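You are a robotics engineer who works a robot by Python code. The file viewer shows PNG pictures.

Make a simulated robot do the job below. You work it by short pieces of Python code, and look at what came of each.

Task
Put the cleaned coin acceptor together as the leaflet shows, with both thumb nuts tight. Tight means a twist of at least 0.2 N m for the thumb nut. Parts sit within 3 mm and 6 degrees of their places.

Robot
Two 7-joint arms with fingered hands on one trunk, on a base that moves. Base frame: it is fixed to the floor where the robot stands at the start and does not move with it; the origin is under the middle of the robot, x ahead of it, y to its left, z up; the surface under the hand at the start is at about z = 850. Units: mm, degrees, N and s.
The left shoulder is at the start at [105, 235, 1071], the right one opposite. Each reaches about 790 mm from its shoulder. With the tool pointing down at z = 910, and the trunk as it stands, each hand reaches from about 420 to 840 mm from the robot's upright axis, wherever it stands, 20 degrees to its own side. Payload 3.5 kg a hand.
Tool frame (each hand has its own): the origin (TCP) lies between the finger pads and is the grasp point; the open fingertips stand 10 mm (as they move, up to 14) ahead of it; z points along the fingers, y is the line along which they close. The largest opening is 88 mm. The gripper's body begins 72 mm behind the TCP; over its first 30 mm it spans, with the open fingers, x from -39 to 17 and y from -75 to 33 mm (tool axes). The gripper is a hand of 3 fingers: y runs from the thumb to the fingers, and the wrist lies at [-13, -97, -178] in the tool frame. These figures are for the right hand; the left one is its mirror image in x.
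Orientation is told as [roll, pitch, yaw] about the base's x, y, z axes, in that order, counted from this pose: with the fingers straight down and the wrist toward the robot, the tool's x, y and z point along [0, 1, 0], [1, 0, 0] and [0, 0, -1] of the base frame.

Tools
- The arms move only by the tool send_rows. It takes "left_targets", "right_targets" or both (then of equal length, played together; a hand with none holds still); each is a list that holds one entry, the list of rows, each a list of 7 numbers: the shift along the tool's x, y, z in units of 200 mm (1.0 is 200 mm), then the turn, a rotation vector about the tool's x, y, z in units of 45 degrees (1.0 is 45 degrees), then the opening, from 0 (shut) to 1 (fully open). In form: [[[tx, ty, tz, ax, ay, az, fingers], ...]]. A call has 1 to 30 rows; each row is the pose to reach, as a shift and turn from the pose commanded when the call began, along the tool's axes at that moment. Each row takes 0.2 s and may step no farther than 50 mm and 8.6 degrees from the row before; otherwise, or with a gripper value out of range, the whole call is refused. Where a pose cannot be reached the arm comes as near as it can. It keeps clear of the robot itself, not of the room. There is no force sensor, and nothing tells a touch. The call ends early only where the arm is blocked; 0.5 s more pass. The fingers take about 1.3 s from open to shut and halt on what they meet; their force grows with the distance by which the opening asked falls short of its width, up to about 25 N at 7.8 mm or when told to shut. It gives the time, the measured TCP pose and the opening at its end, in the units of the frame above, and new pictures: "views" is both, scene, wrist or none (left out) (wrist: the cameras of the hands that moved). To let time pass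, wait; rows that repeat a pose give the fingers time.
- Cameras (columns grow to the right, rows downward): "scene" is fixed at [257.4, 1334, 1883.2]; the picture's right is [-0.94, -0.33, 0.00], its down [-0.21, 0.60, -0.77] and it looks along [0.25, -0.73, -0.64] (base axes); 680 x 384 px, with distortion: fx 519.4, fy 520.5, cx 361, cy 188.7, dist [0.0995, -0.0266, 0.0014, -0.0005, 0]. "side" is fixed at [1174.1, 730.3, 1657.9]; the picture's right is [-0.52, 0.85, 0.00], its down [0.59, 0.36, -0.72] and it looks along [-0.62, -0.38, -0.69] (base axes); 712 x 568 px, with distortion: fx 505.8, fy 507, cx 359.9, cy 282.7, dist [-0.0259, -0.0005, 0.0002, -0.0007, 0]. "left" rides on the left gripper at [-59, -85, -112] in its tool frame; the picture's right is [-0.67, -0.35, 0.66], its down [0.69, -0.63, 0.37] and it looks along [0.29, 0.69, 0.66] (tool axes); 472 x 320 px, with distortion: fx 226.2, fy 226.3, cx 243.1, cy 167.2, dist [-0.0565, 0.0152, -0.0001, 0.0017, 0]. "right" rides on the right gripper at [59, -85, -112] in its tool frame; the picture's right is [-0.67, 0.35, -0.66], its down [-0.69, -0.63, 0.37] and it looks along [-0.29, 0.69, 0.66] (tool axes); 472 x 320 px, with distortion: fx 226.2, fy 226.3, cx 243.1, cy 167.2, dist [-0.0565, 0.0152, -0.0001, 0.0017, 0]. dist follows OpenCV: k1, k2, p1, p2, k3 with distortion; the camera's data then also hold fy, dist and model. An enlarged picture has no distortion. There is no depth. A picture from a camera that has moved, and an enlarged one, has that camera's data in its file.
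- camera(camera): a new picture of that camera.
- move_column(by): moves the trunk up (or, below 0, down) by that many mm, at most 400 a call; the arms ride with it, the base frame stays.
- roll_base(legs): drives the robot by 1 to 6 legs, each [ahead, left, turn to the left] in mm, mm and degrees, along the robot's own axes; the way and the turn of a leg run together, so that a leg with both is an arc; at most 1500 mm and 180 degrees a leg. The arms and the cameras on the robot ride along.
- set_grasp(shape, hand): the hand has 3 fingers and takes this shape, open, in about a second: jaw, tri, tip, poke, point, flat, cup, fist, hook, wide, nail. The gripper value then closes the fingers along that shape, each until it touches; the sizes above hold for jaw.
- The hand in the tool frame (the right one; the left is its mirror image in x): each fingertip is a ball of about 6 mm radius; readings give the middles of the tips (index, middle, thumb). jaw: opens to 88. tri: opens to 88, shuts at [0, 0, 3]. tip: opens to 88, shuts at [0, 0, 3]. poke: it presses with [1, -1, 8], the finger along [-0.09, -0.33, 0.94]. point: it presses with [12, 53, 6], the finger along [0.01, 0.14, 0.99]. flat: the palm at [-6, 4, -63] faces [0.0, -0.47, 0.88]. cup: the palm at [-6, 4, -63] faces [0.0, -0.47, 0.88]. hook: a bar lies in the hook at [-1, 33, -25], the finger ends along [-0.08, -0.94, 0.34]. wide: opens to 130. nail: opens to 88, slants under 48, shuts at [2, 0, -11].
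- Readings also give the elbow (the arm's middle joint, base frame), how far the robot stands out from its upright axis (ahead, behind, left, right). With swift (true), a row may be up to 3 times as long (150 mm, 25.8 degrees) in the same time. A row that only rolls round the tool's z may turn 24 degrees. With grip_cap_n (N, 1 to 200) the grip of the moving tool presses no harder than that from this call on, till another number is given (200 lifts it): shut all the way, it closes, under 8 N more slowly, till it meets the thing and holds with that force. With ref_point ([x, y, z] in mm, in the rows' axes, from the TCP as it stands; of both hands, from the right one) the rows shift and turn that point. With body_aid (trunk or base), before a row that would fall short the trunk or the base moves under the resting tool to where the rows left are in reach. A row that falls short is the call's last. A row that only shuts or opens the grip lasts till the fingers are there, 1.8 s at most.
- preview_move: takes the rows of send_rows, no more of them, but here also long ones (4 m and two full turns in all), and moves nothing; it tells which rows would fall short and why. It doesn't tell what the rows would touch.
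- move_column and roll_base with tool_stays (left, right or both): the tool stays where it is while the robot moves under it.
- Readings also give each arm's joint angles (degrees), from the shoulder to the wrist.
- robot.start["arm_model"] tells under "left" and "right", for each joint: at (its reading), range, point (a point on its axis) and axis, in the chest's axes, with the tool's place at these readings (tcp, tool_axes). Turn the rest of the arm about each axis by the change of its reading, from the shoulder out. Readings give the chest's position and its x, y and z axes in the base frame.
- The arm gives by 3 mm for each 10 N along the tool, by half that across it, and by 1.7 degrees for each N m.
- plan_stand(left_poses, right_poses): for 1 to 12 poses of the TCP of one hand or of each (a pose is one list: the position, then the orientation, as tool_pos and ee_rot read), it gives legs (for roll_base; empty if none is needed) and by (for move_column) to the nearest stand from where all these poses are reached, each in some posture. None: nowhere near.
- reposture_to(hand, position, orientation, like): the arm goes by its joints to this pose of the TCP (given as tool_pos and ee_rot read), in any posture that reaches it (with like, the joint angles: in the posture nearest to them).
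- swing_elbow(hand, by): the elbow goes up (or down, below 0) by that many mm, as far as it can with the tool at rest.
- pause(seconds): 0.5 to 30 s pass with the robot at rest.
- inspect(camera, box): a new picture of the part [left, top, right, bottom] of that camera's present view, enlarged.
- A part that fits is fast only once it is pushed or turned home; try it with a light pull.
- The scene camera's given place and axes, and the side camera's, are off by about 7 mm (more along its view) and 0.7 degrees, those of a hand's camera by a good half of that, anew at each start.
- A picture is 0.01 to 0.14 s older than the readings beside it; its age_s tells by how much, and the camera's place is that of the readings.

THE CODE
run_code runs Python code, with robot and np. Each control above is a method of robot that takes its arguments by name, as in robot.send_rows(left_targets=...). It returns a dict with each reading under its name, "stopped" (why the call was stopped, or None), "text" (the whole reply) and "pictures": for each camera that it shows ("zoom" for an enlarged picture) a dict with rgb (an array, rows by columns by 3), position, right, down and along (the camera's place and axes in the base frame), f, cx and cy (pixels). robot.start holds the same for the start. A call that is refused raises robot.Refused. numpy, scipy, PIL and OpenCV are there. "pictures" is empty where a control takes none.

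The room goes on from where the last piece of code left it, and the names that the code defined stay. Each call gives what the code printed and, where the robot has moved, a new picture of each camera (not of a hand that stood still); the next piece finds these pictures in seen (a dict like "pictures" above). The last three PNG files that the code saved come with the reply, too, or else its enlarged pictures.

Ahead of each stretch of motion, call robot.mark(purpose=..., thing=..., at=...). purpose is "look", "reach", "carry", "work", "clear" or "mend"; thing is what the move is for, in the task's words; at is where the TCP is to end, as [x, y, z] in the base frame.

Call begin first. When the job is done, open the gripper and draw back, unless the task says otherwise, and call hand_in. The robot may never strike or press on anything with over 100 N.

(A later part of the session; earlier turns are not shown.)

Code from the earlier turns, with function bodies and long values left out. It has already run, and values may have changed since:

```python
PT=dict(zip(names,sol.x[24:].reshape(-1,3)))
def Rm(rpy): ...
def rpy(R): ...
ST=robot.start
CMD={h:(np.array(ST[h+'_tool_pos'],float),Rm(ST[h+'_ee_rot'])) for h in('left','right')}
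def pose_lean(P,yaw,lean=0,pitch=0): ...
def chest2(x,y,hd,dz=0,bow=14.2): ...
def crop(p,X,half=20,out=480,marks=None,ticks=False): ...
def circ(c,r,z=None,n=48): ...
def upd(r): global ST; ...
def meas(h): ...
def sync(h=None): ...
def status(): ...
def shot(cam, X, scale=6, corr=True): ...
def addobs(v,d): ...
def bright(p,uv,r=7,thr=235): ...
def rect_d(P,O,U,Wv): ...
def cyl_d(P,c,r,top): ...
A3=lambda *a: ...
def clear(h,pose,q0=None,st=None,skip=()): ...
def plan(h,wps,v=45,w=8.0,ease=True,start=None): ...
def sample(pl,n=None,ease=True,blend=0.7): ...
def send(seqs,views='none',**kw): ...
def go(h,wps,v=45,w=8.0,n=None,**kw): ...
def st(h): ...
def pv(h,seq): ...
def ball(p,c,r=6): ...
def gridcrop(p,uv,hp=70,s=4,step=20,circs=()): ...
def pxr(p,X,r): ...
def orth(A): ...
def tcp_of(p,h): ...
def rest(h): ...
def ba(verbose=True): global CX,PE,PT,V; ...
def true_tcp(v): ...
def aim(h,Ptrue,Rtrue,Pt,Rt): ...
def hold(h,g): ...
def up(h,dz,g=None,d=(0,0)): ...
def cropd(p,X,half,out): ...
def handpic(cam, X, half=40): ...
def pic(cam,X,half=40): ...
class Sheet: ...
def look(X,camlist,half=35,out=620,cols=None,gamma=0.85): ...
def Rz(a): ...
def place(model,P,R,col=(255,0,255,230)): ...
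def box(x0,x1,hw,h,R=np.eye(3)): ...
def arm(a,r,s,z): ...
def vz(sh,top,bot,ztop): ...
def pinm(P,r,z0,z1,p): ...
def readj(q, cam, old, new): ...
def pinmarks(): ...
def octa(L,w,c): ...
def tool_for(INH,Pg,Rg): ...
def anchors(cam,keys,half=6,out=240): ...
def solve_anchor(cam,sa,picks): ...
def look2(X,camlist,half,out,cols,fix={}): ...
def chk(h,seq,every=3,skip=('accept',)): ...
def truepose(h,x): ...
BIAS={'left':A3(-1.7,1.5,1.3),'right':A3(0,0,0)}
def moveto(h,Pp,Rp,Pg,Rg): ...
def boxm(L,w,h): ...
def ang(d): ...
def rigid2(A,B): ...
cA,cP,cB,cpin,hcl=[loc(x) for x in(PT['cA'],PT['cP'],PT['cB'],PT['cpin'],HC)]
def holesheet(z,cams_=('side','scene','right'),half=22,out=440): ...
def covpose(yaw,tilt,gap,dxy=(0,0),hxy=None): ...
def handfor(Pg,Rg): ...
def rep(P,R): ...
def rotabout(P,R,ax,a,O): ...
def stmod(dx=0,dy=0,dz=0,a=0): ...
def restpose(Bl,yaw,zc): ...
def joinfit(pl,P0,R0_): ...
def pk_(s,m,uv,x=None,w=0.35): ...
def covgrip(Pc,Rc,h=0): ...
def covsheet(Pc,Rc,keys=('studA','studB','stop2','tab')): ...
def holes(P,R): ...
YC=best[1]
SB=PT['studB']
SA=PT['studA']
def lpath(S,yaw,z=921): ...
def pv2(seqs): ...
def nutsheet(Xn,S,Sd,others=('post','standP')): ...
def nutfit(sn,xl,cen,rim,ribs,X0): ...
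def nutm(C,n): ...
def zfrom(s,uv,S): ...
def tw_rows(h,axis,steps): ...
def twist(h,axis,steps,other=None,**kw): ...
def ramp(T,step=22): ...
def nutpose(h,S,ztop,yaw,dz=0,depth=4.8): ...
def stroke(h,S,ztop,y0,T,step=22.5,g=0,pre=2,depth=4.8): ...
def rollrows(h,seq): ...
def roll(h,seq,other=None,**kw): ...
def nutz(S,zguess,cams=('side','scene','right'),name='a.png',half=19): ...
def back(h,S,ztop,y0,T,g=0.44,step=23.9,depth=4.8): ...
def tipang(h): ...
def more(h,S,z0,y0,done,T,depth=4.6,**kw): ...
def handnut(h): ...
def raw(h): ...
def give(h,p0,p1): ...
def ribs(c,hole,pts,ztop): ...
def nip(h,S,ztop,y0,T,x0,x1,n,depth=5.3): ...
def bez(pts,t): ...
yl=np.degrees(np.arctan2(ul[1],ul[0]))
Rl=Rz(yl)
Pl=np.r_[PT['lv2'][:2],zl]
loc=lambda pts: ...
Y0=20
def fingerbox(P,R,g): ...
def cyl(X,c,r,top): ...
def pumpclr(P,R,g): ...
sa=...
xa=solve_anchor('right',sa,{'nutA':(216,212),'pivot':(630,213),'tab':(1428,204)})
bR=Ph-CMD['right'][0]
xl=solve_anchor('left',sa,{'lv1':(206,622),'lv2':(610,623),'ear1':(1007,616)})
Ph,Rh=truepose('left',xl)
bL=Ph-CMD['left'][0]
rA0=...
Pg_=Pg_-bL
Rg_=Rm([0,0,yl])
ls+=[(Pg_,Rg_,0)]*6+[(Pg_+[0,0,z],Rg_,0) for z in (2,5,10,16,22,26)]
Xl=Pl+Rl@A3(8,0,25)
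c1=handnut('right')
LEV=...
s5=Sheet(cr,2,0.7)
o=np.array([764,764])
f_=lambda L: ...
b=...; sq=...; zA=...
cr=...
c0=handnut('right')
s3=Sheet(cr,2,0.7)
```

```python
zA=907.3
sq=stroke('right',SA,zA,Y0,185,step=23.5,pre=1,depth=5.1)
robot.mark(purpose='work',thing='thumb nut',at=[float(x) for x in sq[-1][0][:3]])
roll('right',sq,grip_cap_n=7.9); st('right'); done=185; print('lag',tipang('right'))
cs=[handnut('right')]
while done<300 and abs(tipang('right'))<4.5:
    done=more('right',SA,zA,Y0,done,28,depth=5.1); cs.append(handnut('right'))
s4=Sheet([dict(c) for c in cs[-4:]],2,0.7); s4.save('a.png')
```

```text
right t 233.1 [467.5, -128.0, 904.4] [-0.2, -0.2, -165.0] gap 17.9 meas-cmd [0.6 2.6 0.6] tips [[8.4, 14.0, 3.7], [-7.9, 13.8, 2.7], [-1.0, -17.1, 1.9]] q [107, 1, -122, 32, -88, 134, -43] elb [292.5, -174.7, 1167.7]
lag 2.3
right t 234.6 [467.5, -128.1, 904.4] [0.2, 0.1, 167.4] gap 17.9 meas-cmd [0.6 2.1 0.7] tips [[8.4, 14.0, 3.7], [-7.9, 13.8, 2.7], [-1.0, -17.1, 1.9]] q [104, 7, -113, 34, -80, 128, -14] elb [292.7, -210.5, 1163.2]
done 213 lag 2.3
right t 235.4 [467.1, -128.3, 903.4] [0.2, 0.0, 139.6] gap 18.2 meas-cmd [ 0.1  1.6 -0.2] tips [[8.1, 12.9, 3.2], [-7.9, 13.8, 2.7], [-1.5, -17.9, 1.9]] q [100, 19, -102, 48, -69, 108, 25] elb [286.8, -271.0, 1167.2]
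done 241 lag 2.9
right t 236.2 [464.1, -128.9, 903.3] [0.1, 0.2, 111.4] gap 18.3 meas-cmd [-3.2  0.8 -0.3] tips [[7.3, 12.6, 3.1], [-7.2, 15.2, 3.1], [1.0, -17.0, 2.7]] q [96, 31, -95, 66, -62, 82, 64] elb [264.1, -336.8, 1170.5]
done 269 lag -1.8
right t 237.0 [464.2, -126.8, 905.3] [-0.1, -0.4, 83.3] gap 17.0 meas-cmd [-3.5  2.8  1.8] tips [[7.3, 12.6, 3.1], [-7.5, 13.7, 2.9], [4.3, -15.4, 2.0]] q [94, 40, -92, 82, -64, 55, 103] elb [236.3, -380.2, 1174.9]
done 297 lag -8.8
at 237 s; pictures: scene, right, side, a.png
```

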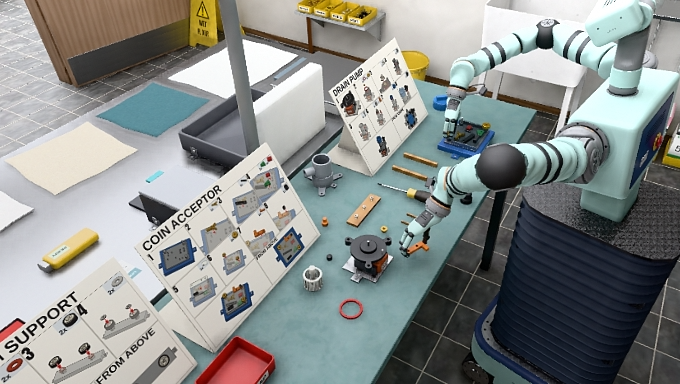

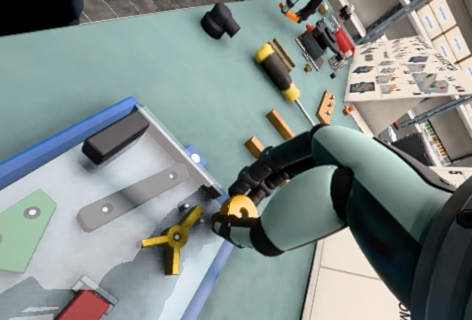

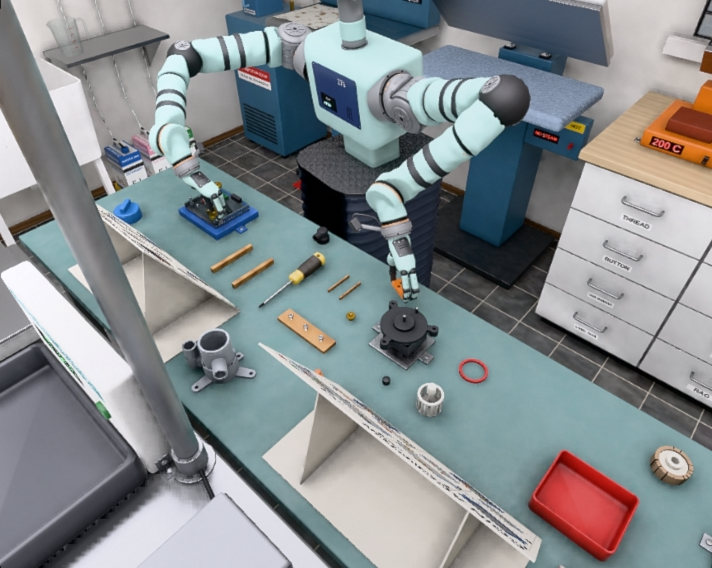

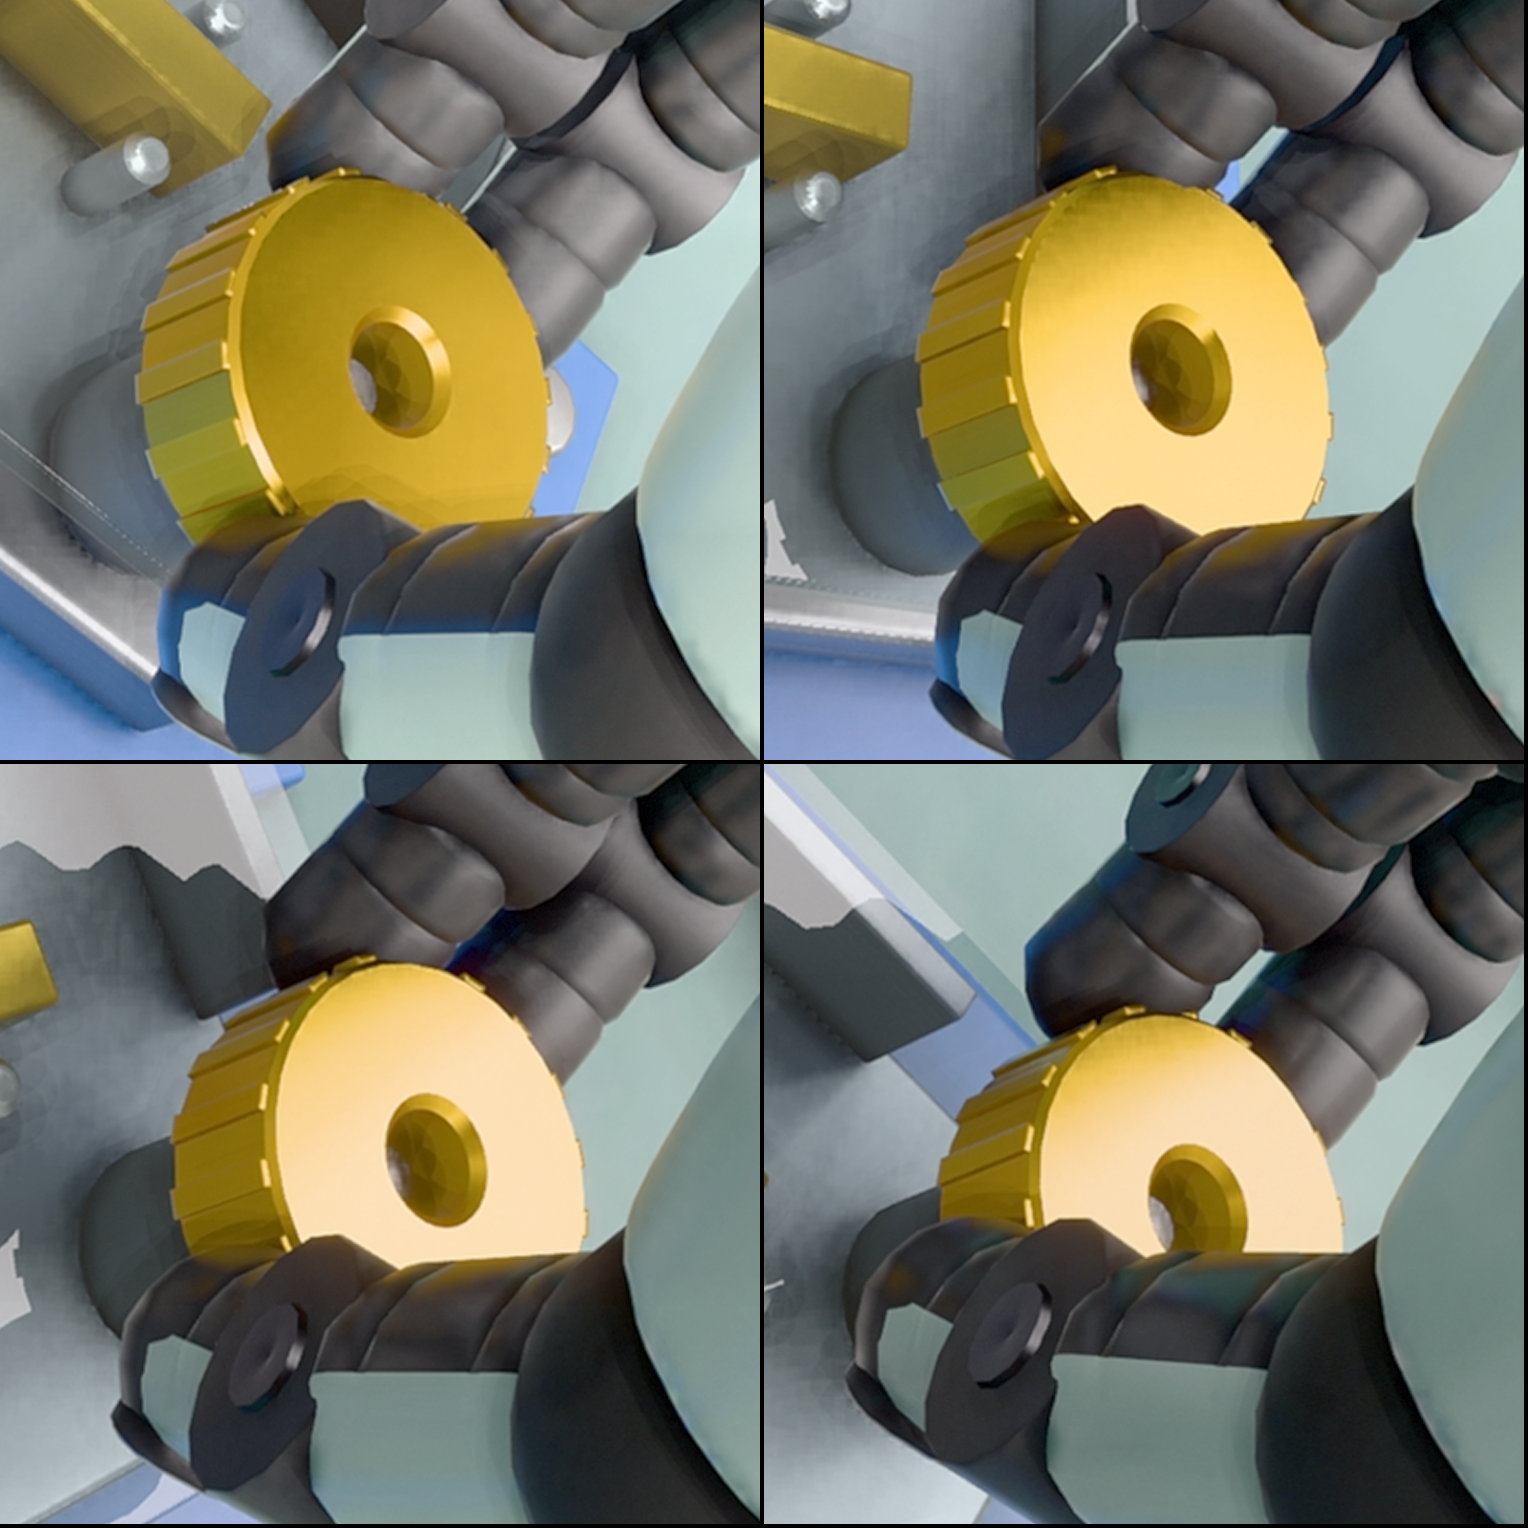

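```python
def rb(c,o,hole,pts,z=906.7): 
    o=np.array(o); return ribs(c,tuple(np.array(hole)-o),[tuple(np.array(p)-o) for p in pts],z)[1]
print(rb(cs[-4],(0,0),(400,372),[(227,355),(234,283),(240,434),(275,503),(545,458),(548,392)]),
      rb(cs[-3],(764,0),(1181,369),[(1005,315),(1009,391),(1035,468),(1020,249),(1329,425),(1320,493)]),
      rb(cs[-2],(0,764),(436,1160),[(267,1094),(265,1172),(281,1248),(286,1030),(584,1220),(580,1153)]),
      rb(cs[-1],(764,764),(1198,1210),[(1030,1155),(1046,1085),(1082,1035),(1340,1210)]))
yc=Y0-done; zA=906.7
BIAS['right']=np.array([-0.4,1.6,0.7])
sq=nip('right',SA,zA,yc,40,2.0,-2.0,5)
sq=[(list(CMD['right'][0])+[0,0,yc],0,0.42)]+sq
print(robot.preview_move(right_targets=[rollrows('right',sq)])['text'].split('\n')[0])
robot.mark(purpose='work',thing='thumb nut',at=[float(x) for x in sq[-1][0][:3]])
roll('right',sq,grip_cap_n=26); yc-=40; st('right'); print(tipang('right'))
pB=raw('right'); c3=handnut('right'); Sheet([c3],1,0.7).save('a.png')
```

```text
-8.3 -6.1 2.2 -5.2
every row is in reach
right t 241.1 [463.7, -126.7, 902.4] [0.2, -0.5, 43.9] gap 13.9 meas-cmd [-5.8  4.5 -1. ] tips [[7.3, 9.2, 2.6], [-8.1, 16.4, 3.2], [-3.4, -14.9, 1.7]] q [121, 36, -130, 100, -56, 3, 174] elb [240.3, -324.8, 1289.7]
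6.2
at 241 s; pictures: scene, right, side, a.png
```

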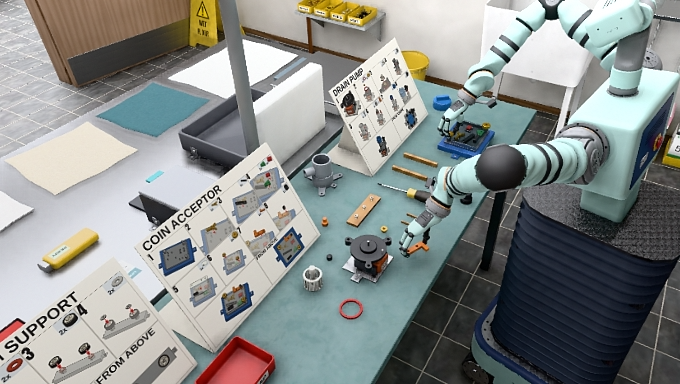

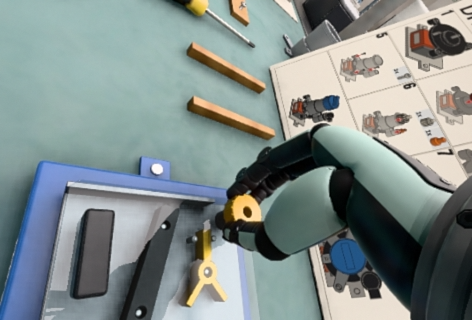

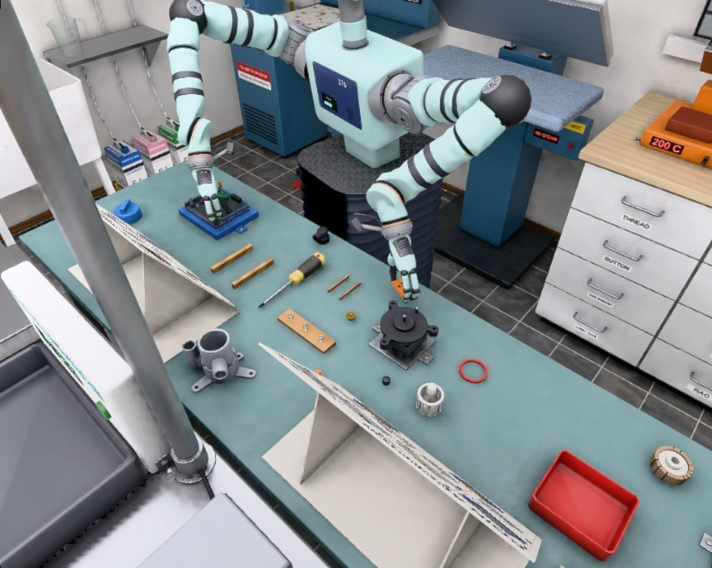

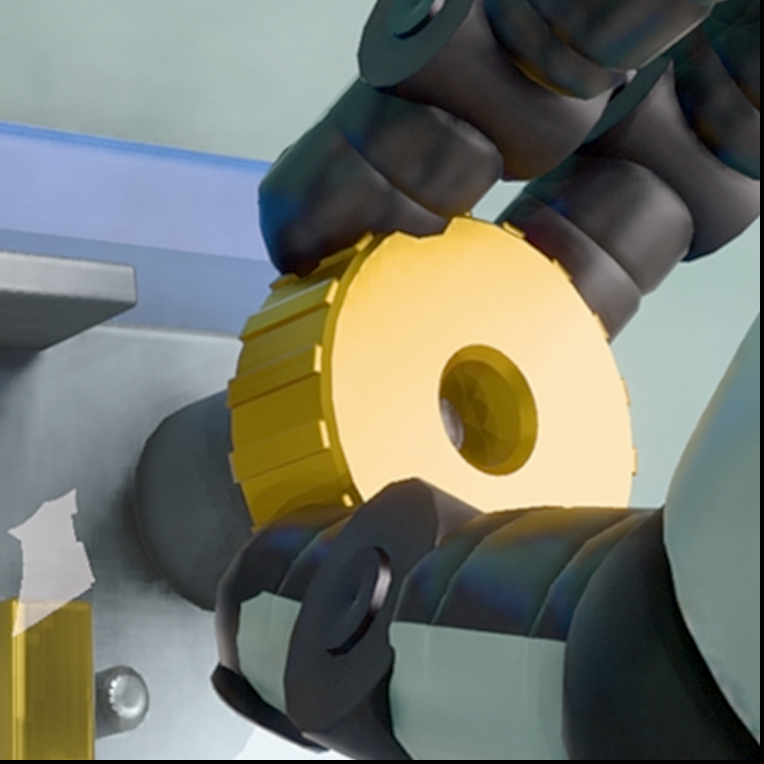

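```python
print(ribs(c3,(489,410),[(318,359),(324,434),(331,291),(365,243),(634,461),(627,392)],zA))
robot.mark(purpose='clear',thing='thumb nut',at=[float(x) for x in CMD['right'][0]])
send({'right':[hold('right',0.45)]}); st('right')
pC=raw('right'); x=give('right',pC,pB); print('tool comp',(CMD['right'][1].T@x[:3]).round(2))
c4=handnut('right'); Sheet([c4],1,0.7).save('a.png')
```

```text
(array([158.7, 178.3, 138.9, 118.9, -21.6,  -1.7]), np.float64(-1.4))
right t 243.3 [468.7, -129.6, 903.0] [-0.1, -0.2, 43.3] gap 40.1 meas-cmd [-0.8  1.6 -0.4] tips [[7.9, 26.1, 2.7], [-7.2, 25.2, 3.6], [0.3, -26.8, 2.1]] q [121, 35, -131, 100, -56, 4, 174] elb [241.8, -319.3, 1289.8]
n 208 med err px 0.51 shift [-4.92  3.33 -0.6 ] rot [0.471 0.321 0.841]
tool comp [ 5.79 -1.33  0.6 ]
at 243 s; pictures: scene, right, side, a.png
```

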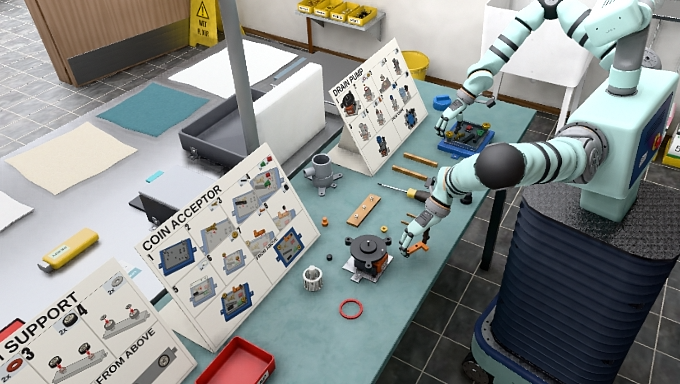

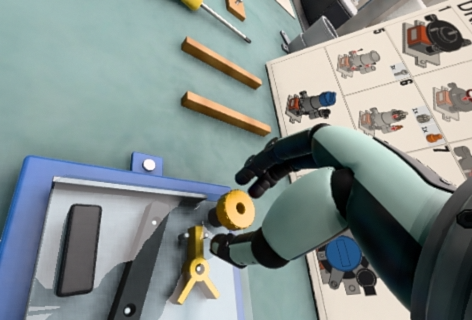

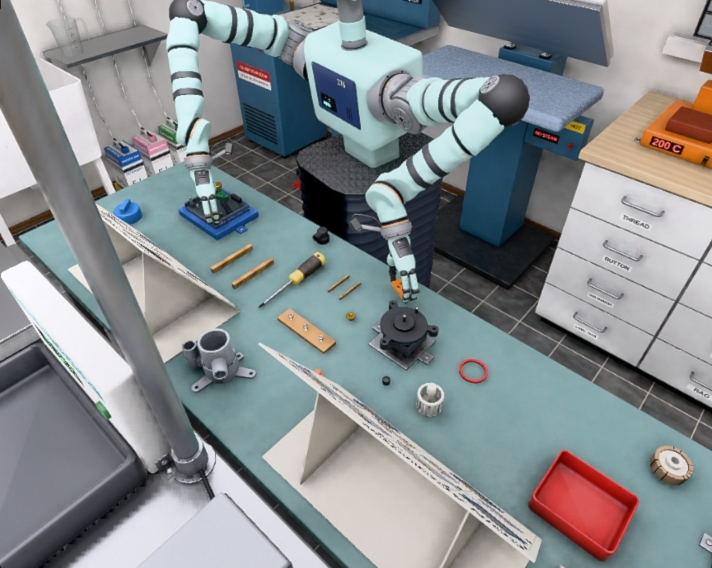

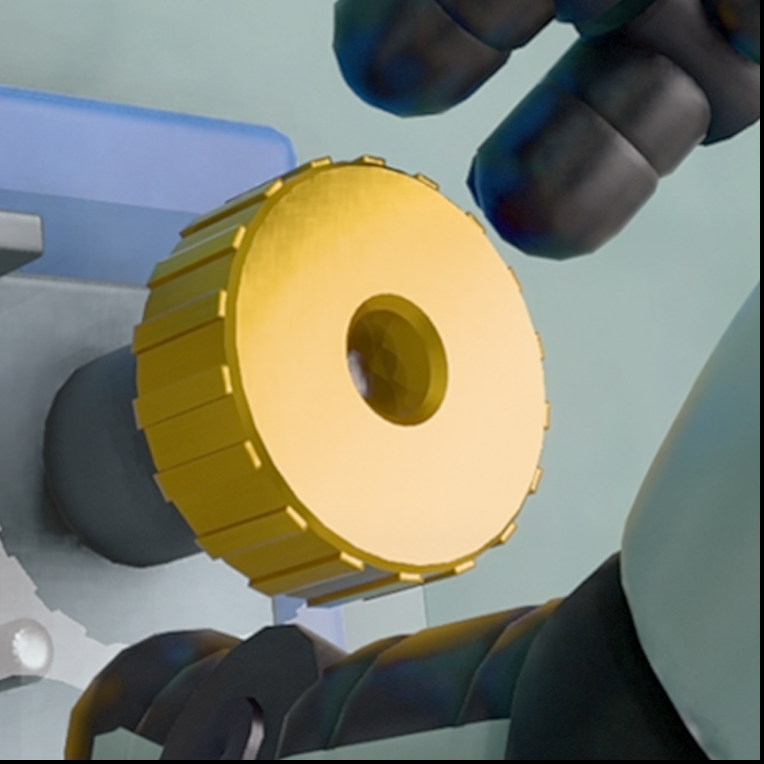

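```python
print(ribs(c4,(397,359),[(222,304),(226,379),(252,454),(296,518),(352,562),(410,577),(464,567),(508,532),(535,479),(546,415)],zA))
Pf,Rf=covpose(YC,0,-11.6); Xp=Pf+Rf@cpin; print(Xp)
# lever in hand
Pm,Rm_=meas('left')
l1=s5.tri((308,1003),(1003,447)); l2=s5.tri((391,1173),(1181,343),(356,336)); print(l1,l2)
LPn=Pl+[0,0,26]+[0.3,0.3,0]; LRn=Rl
def levgoal(dz,pin=None):
    pin=Xp if pin is None else pin; d=PT['post'][:2]-pin[:2]; y=np.degrees(np.arctan2(d[1],d[0])); R=Rz(y)
    return np.r_[(PT['post'][:2]+pin[:2])/2-(R@A3(15.03,0,0))[:2],901.4+dz],R
Pg,Rg=levgoal(20); wl=moveto('left',LPn,LRn,Pg,Rg); print(np.round(wl,1))
P0_=CMD['left'][0]
ls=sample(plan('left',[([P0_[0]-2,P0_[1]-8,932,0,0,yl-4],0),([470,290,962,0,0,30],0),([505,120,965,0,0,-10],0),([500,-40,960,0,0,-50],0),([wl[0]+8,wl[1]+30,945,0,0,-92],0),(wl,0)],v=40,w=8.2))
print([pumpclr(P,R,0.7) for P,R,g in ls[:8]]); chk('left',ls)
Pr=CMD['right'][0]; yr=rpy(CMD['right'][1])[2]
rs=[up('right',8),up('right',24)]; rs+=sample(plan('right',[([455,-190,955,0,0,yr+8],0.45),([405,-385,970,0,0,yr+12],0.45)],v=32,start=rs[-1][:2]))
pv2({'left':ls,'right':rs})
```

```text
(array([ 157.7,  177.3, -162.8, -142.7, -122.5, -102.9,  -83. ,  -62.7,
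        -42.9,  -22.9]), np.float64(-2.8))
[ 451.29192397 -202.8352016   899.4085076 ]
(array([459.39037377, 412.23285298, 886.4813801 ]), array([0.4, 0.4])) (array([442.76834457, 387.49358682, 886.31836097]), array([0.36, 0.21, 0.21]))
[ 451.2 -211.9  921.6    0.     0.  -100.4]
[15, 18, 40, 60, 92, 128, 166, 205]
worst (19, 'pump', 'h2', [446.0, 388.0, 904.0]) end q [-66.0, 147.0, 72.0, 102.0, 114.0, -18.0, -7.0] elb [379.0, 352.0, 1274.0]
22 22 every row is in reach
at 243 s; pictures: scene, side
```

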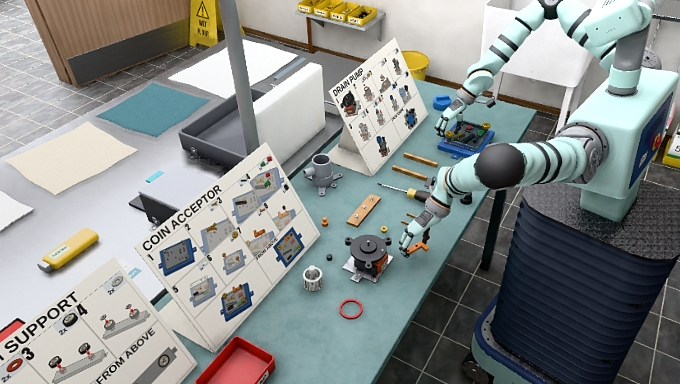

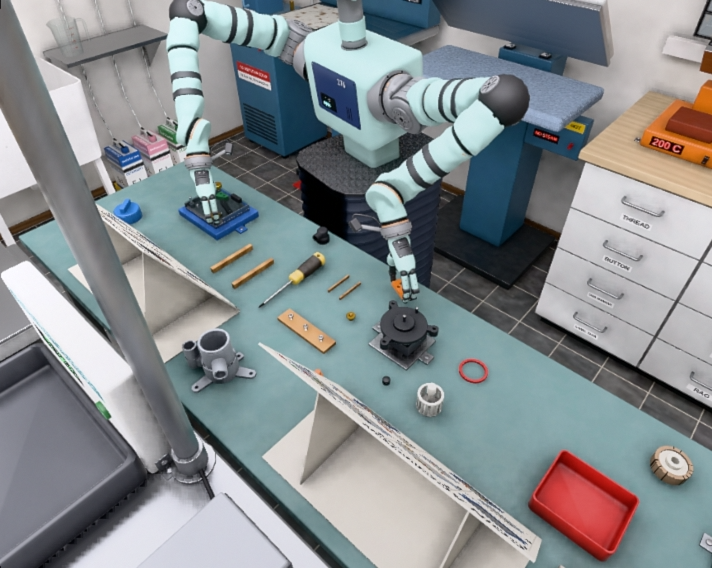

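```python
LPn=A3(442.4,387.1,886.0); wl=moveto('left',LPn,LRn,Pg,Rg); print(np.round(wl,1))
ls=sample(plan('left',[([P0_[0]-2,P0_[1]-8,932,0,0,yl-4],0),([470,290,962,0,0,30],0),([505,120,965,0,0,-10],0),([500,-40,960,0,0,-50],0),([wl[0]+8,wl[1]+30,945,0,0,-92],0),(wl,0)],v=40,w=7.8))
if pv2({'left':ls,'right':rs}):
    robot.mark(purpose='carry',thing='lever',at=[float(x) for x in wl[:3]])
    send({'left':ls,'right':rs},grip_cap_n=7.9); status()
    Xl=A3(448,-215,910)
    sh=look(Xl,['side','scene','left','right'],42,900,2,gamma=0.75); sh.save('a.png',place(LEV,Pg,Rg)+[PT['post'],Xp])
```

```text
[ 451.6 -211.1  920.5    0.     0.  -100.4]
23 23 every row is in reach
t 249.6 stopped None base [4.1, 46.9, -19.9] chest [16.3, 37.3, 1153.9]
left [449.8, -210.6, 922.6] [0.0, 0.2, -100.3] gap 52.6 tri tips [[-7.2, 35.0, 3.8], [8.4, 33.4, 2.4], [0.0, -31.9, 2.2]] q [67.1, 15.0, -40.7, 79.8, 91.8, -90.1, 6.1] elb [402.7, 149.3, 1018.1]
right [405.9, -382.5, 972.3] [0.1, -0.4, 55.2] gap 40.0 tri tips [[7.9, 26.1, 2.7], [-7.2, 25.2, 3.6], [0.3, -26.8, 2.1]] q [103.2, 77.1, -108.2, 90.7, -49.1, 55.5, 96.9] elb [85.7, -477.7, 1247.7]
at 250 s; pictures: scene, right, left, side, a.png
```

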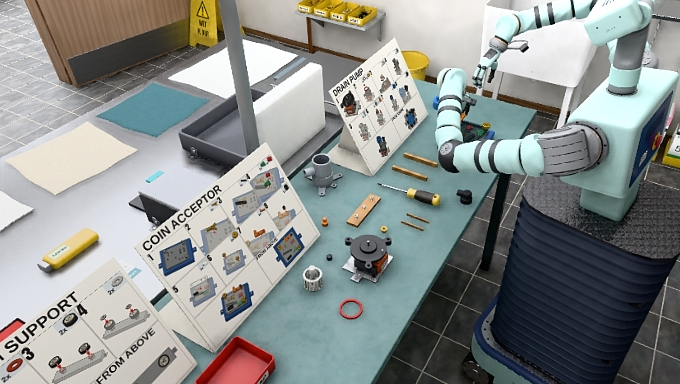

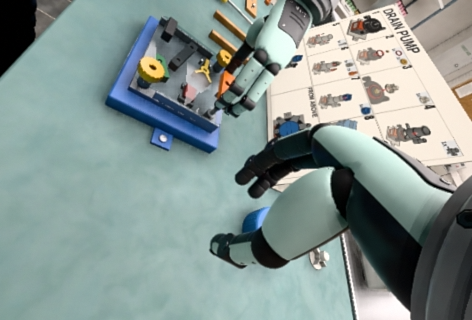

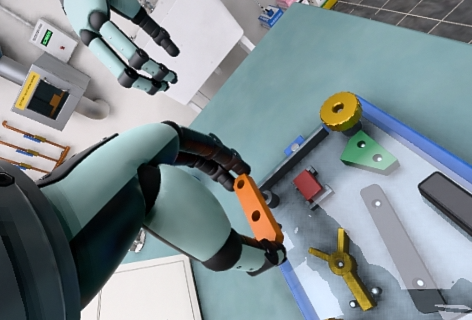

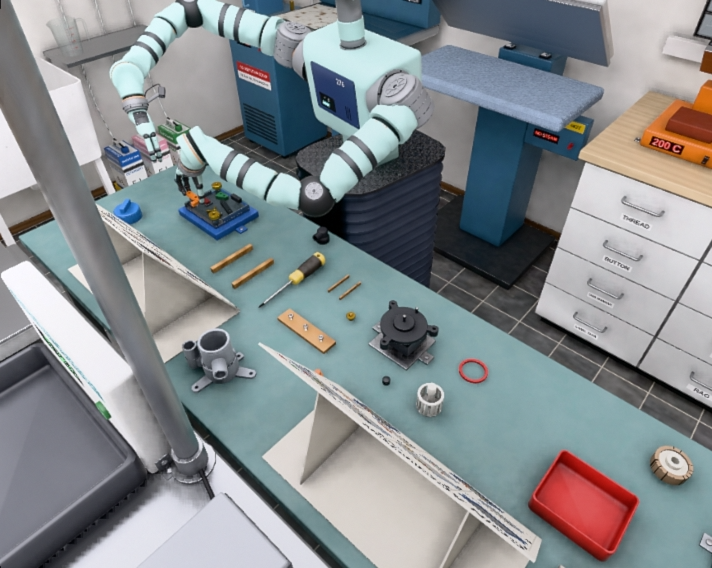

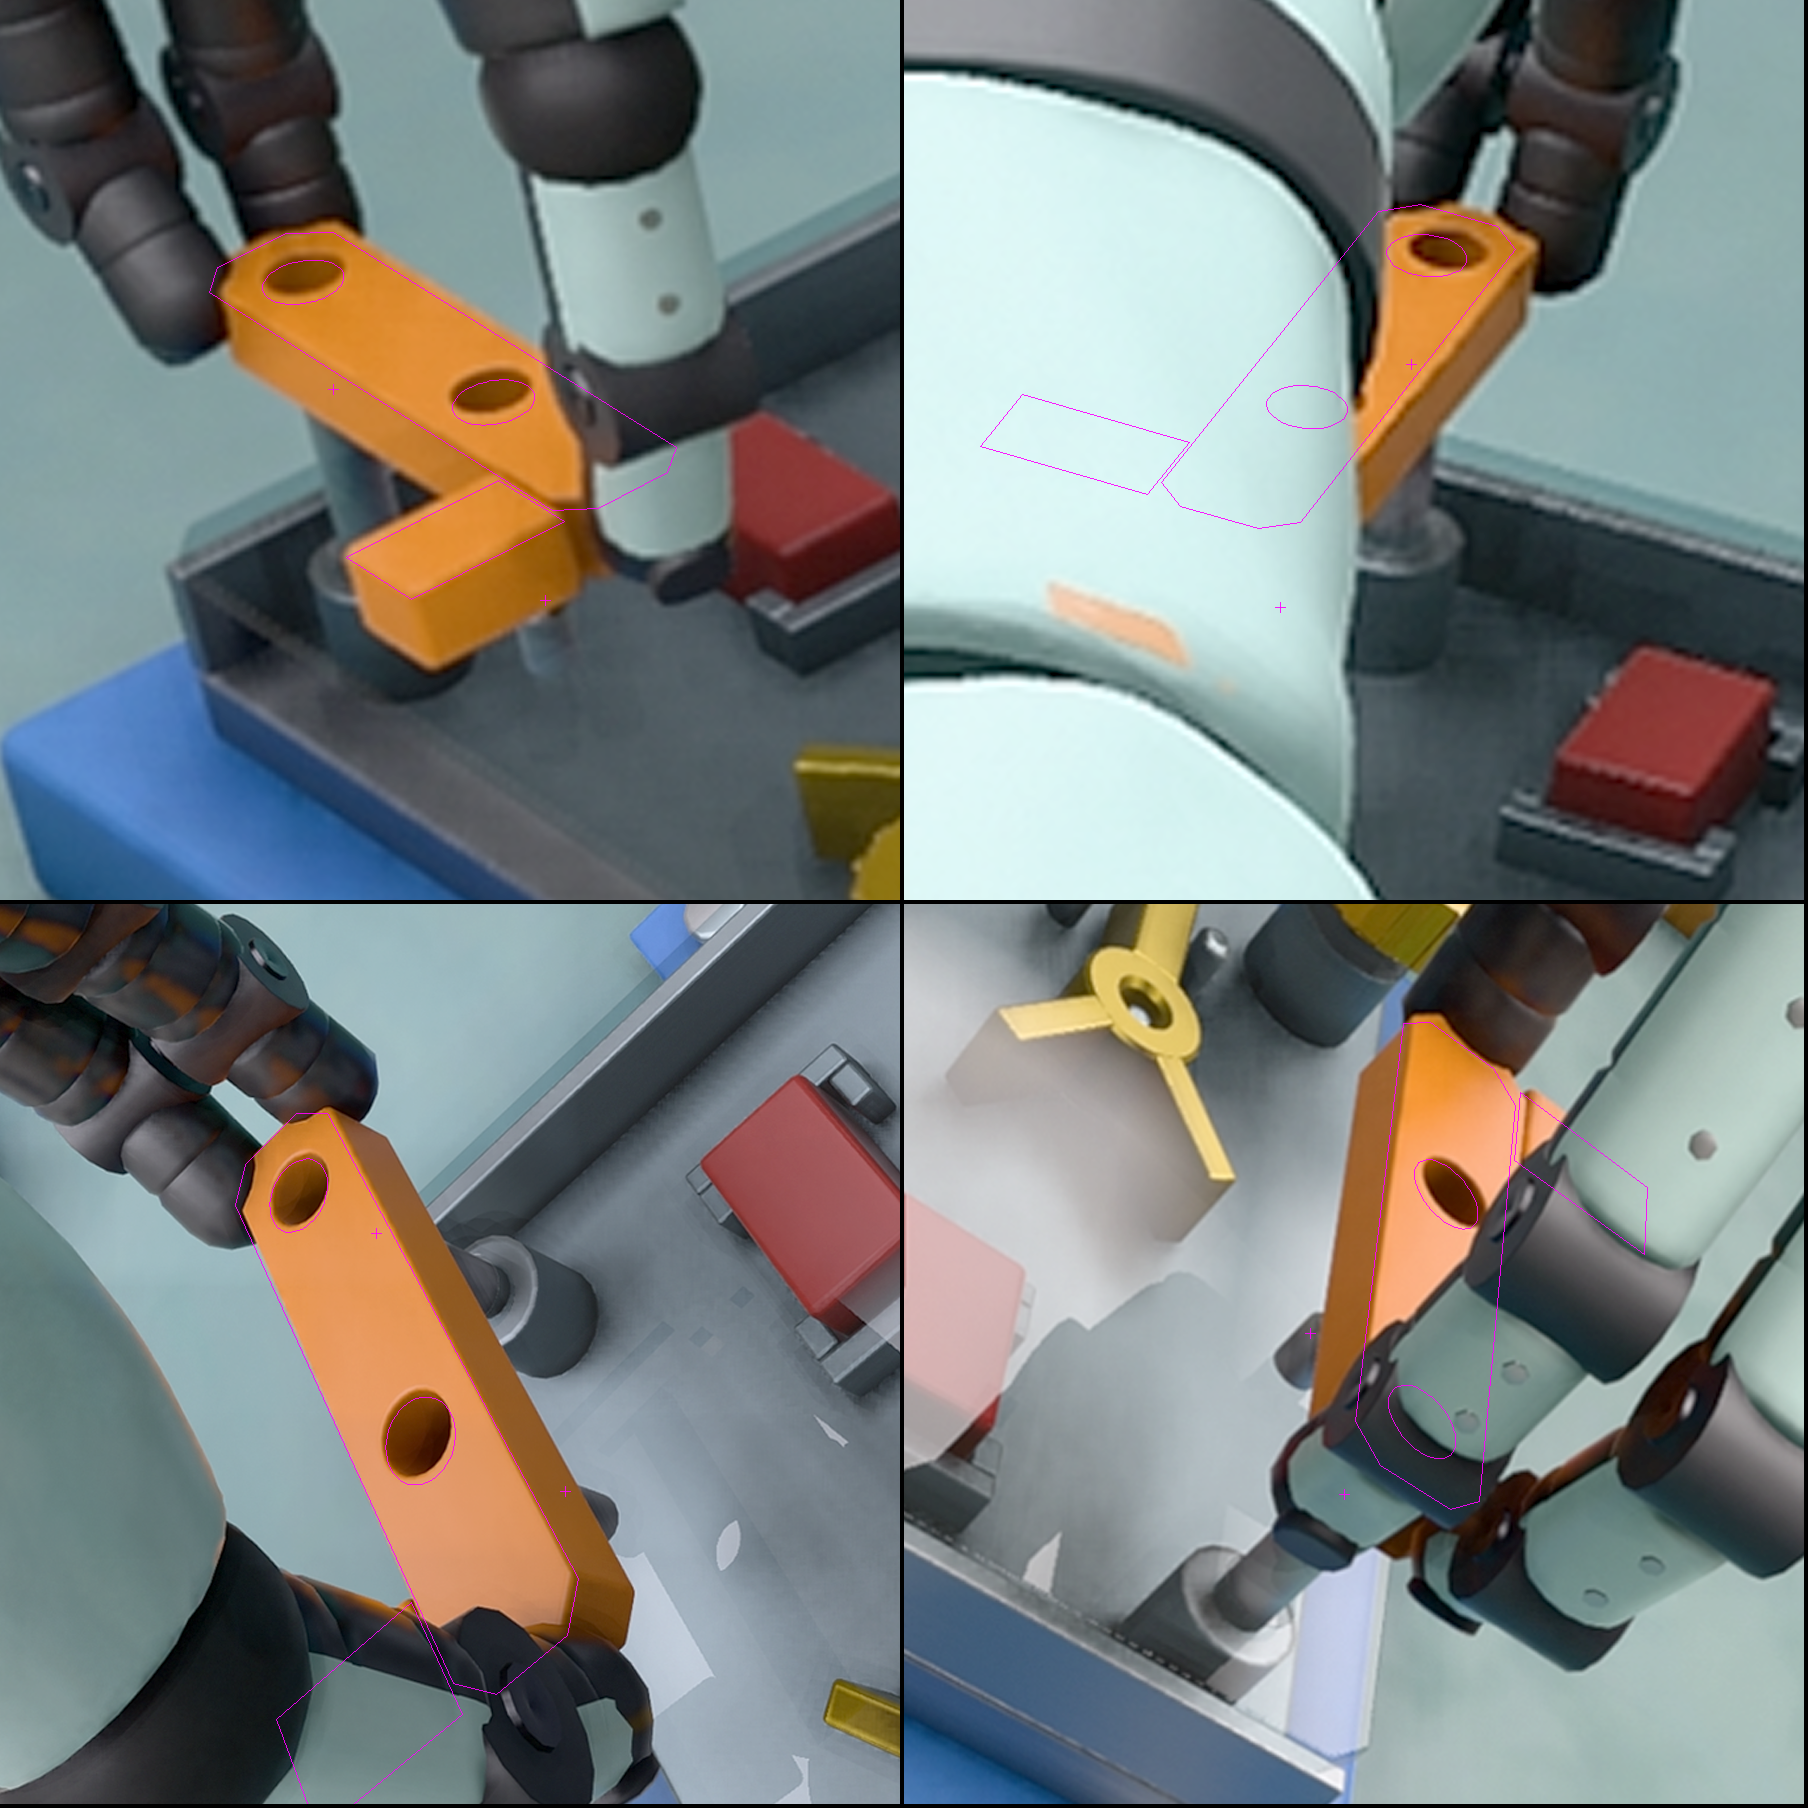

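```python
PT['nutB']=A3(SB[0],SB[1],906.7); PT['nutA']=A3(SA[0],SA[1],906.7)
cr=anchors('left',['nutB','pivot','standP','rail2'],9,400)+anchors('right',['nutB','pivot','standP'],9,400)
X_=Xp-[0,0,4]; cr+=[cropd(shot(c,X_),X_,9,400) for c in ['right','side','left']]
for c,m in [('left',30.07),('left',0),('side',30.07),('side',0),('scene',30.07),('right',0)]:
    X_=Pg+Rg@A3(m,0,0); cr.append(cropd(shot(c,X_),X_,9,400))
sa=Sheet(cr,4,0.7); sa.save('a.png',[PT[k] for k in ['nutB','pivot','rail2']]+[circ(PT['standP'],6.6),circ(Xp,2.3),circ(Xp-[0,0,6],2.3)])
```

```text
at 250 s; pictures: a.png
```

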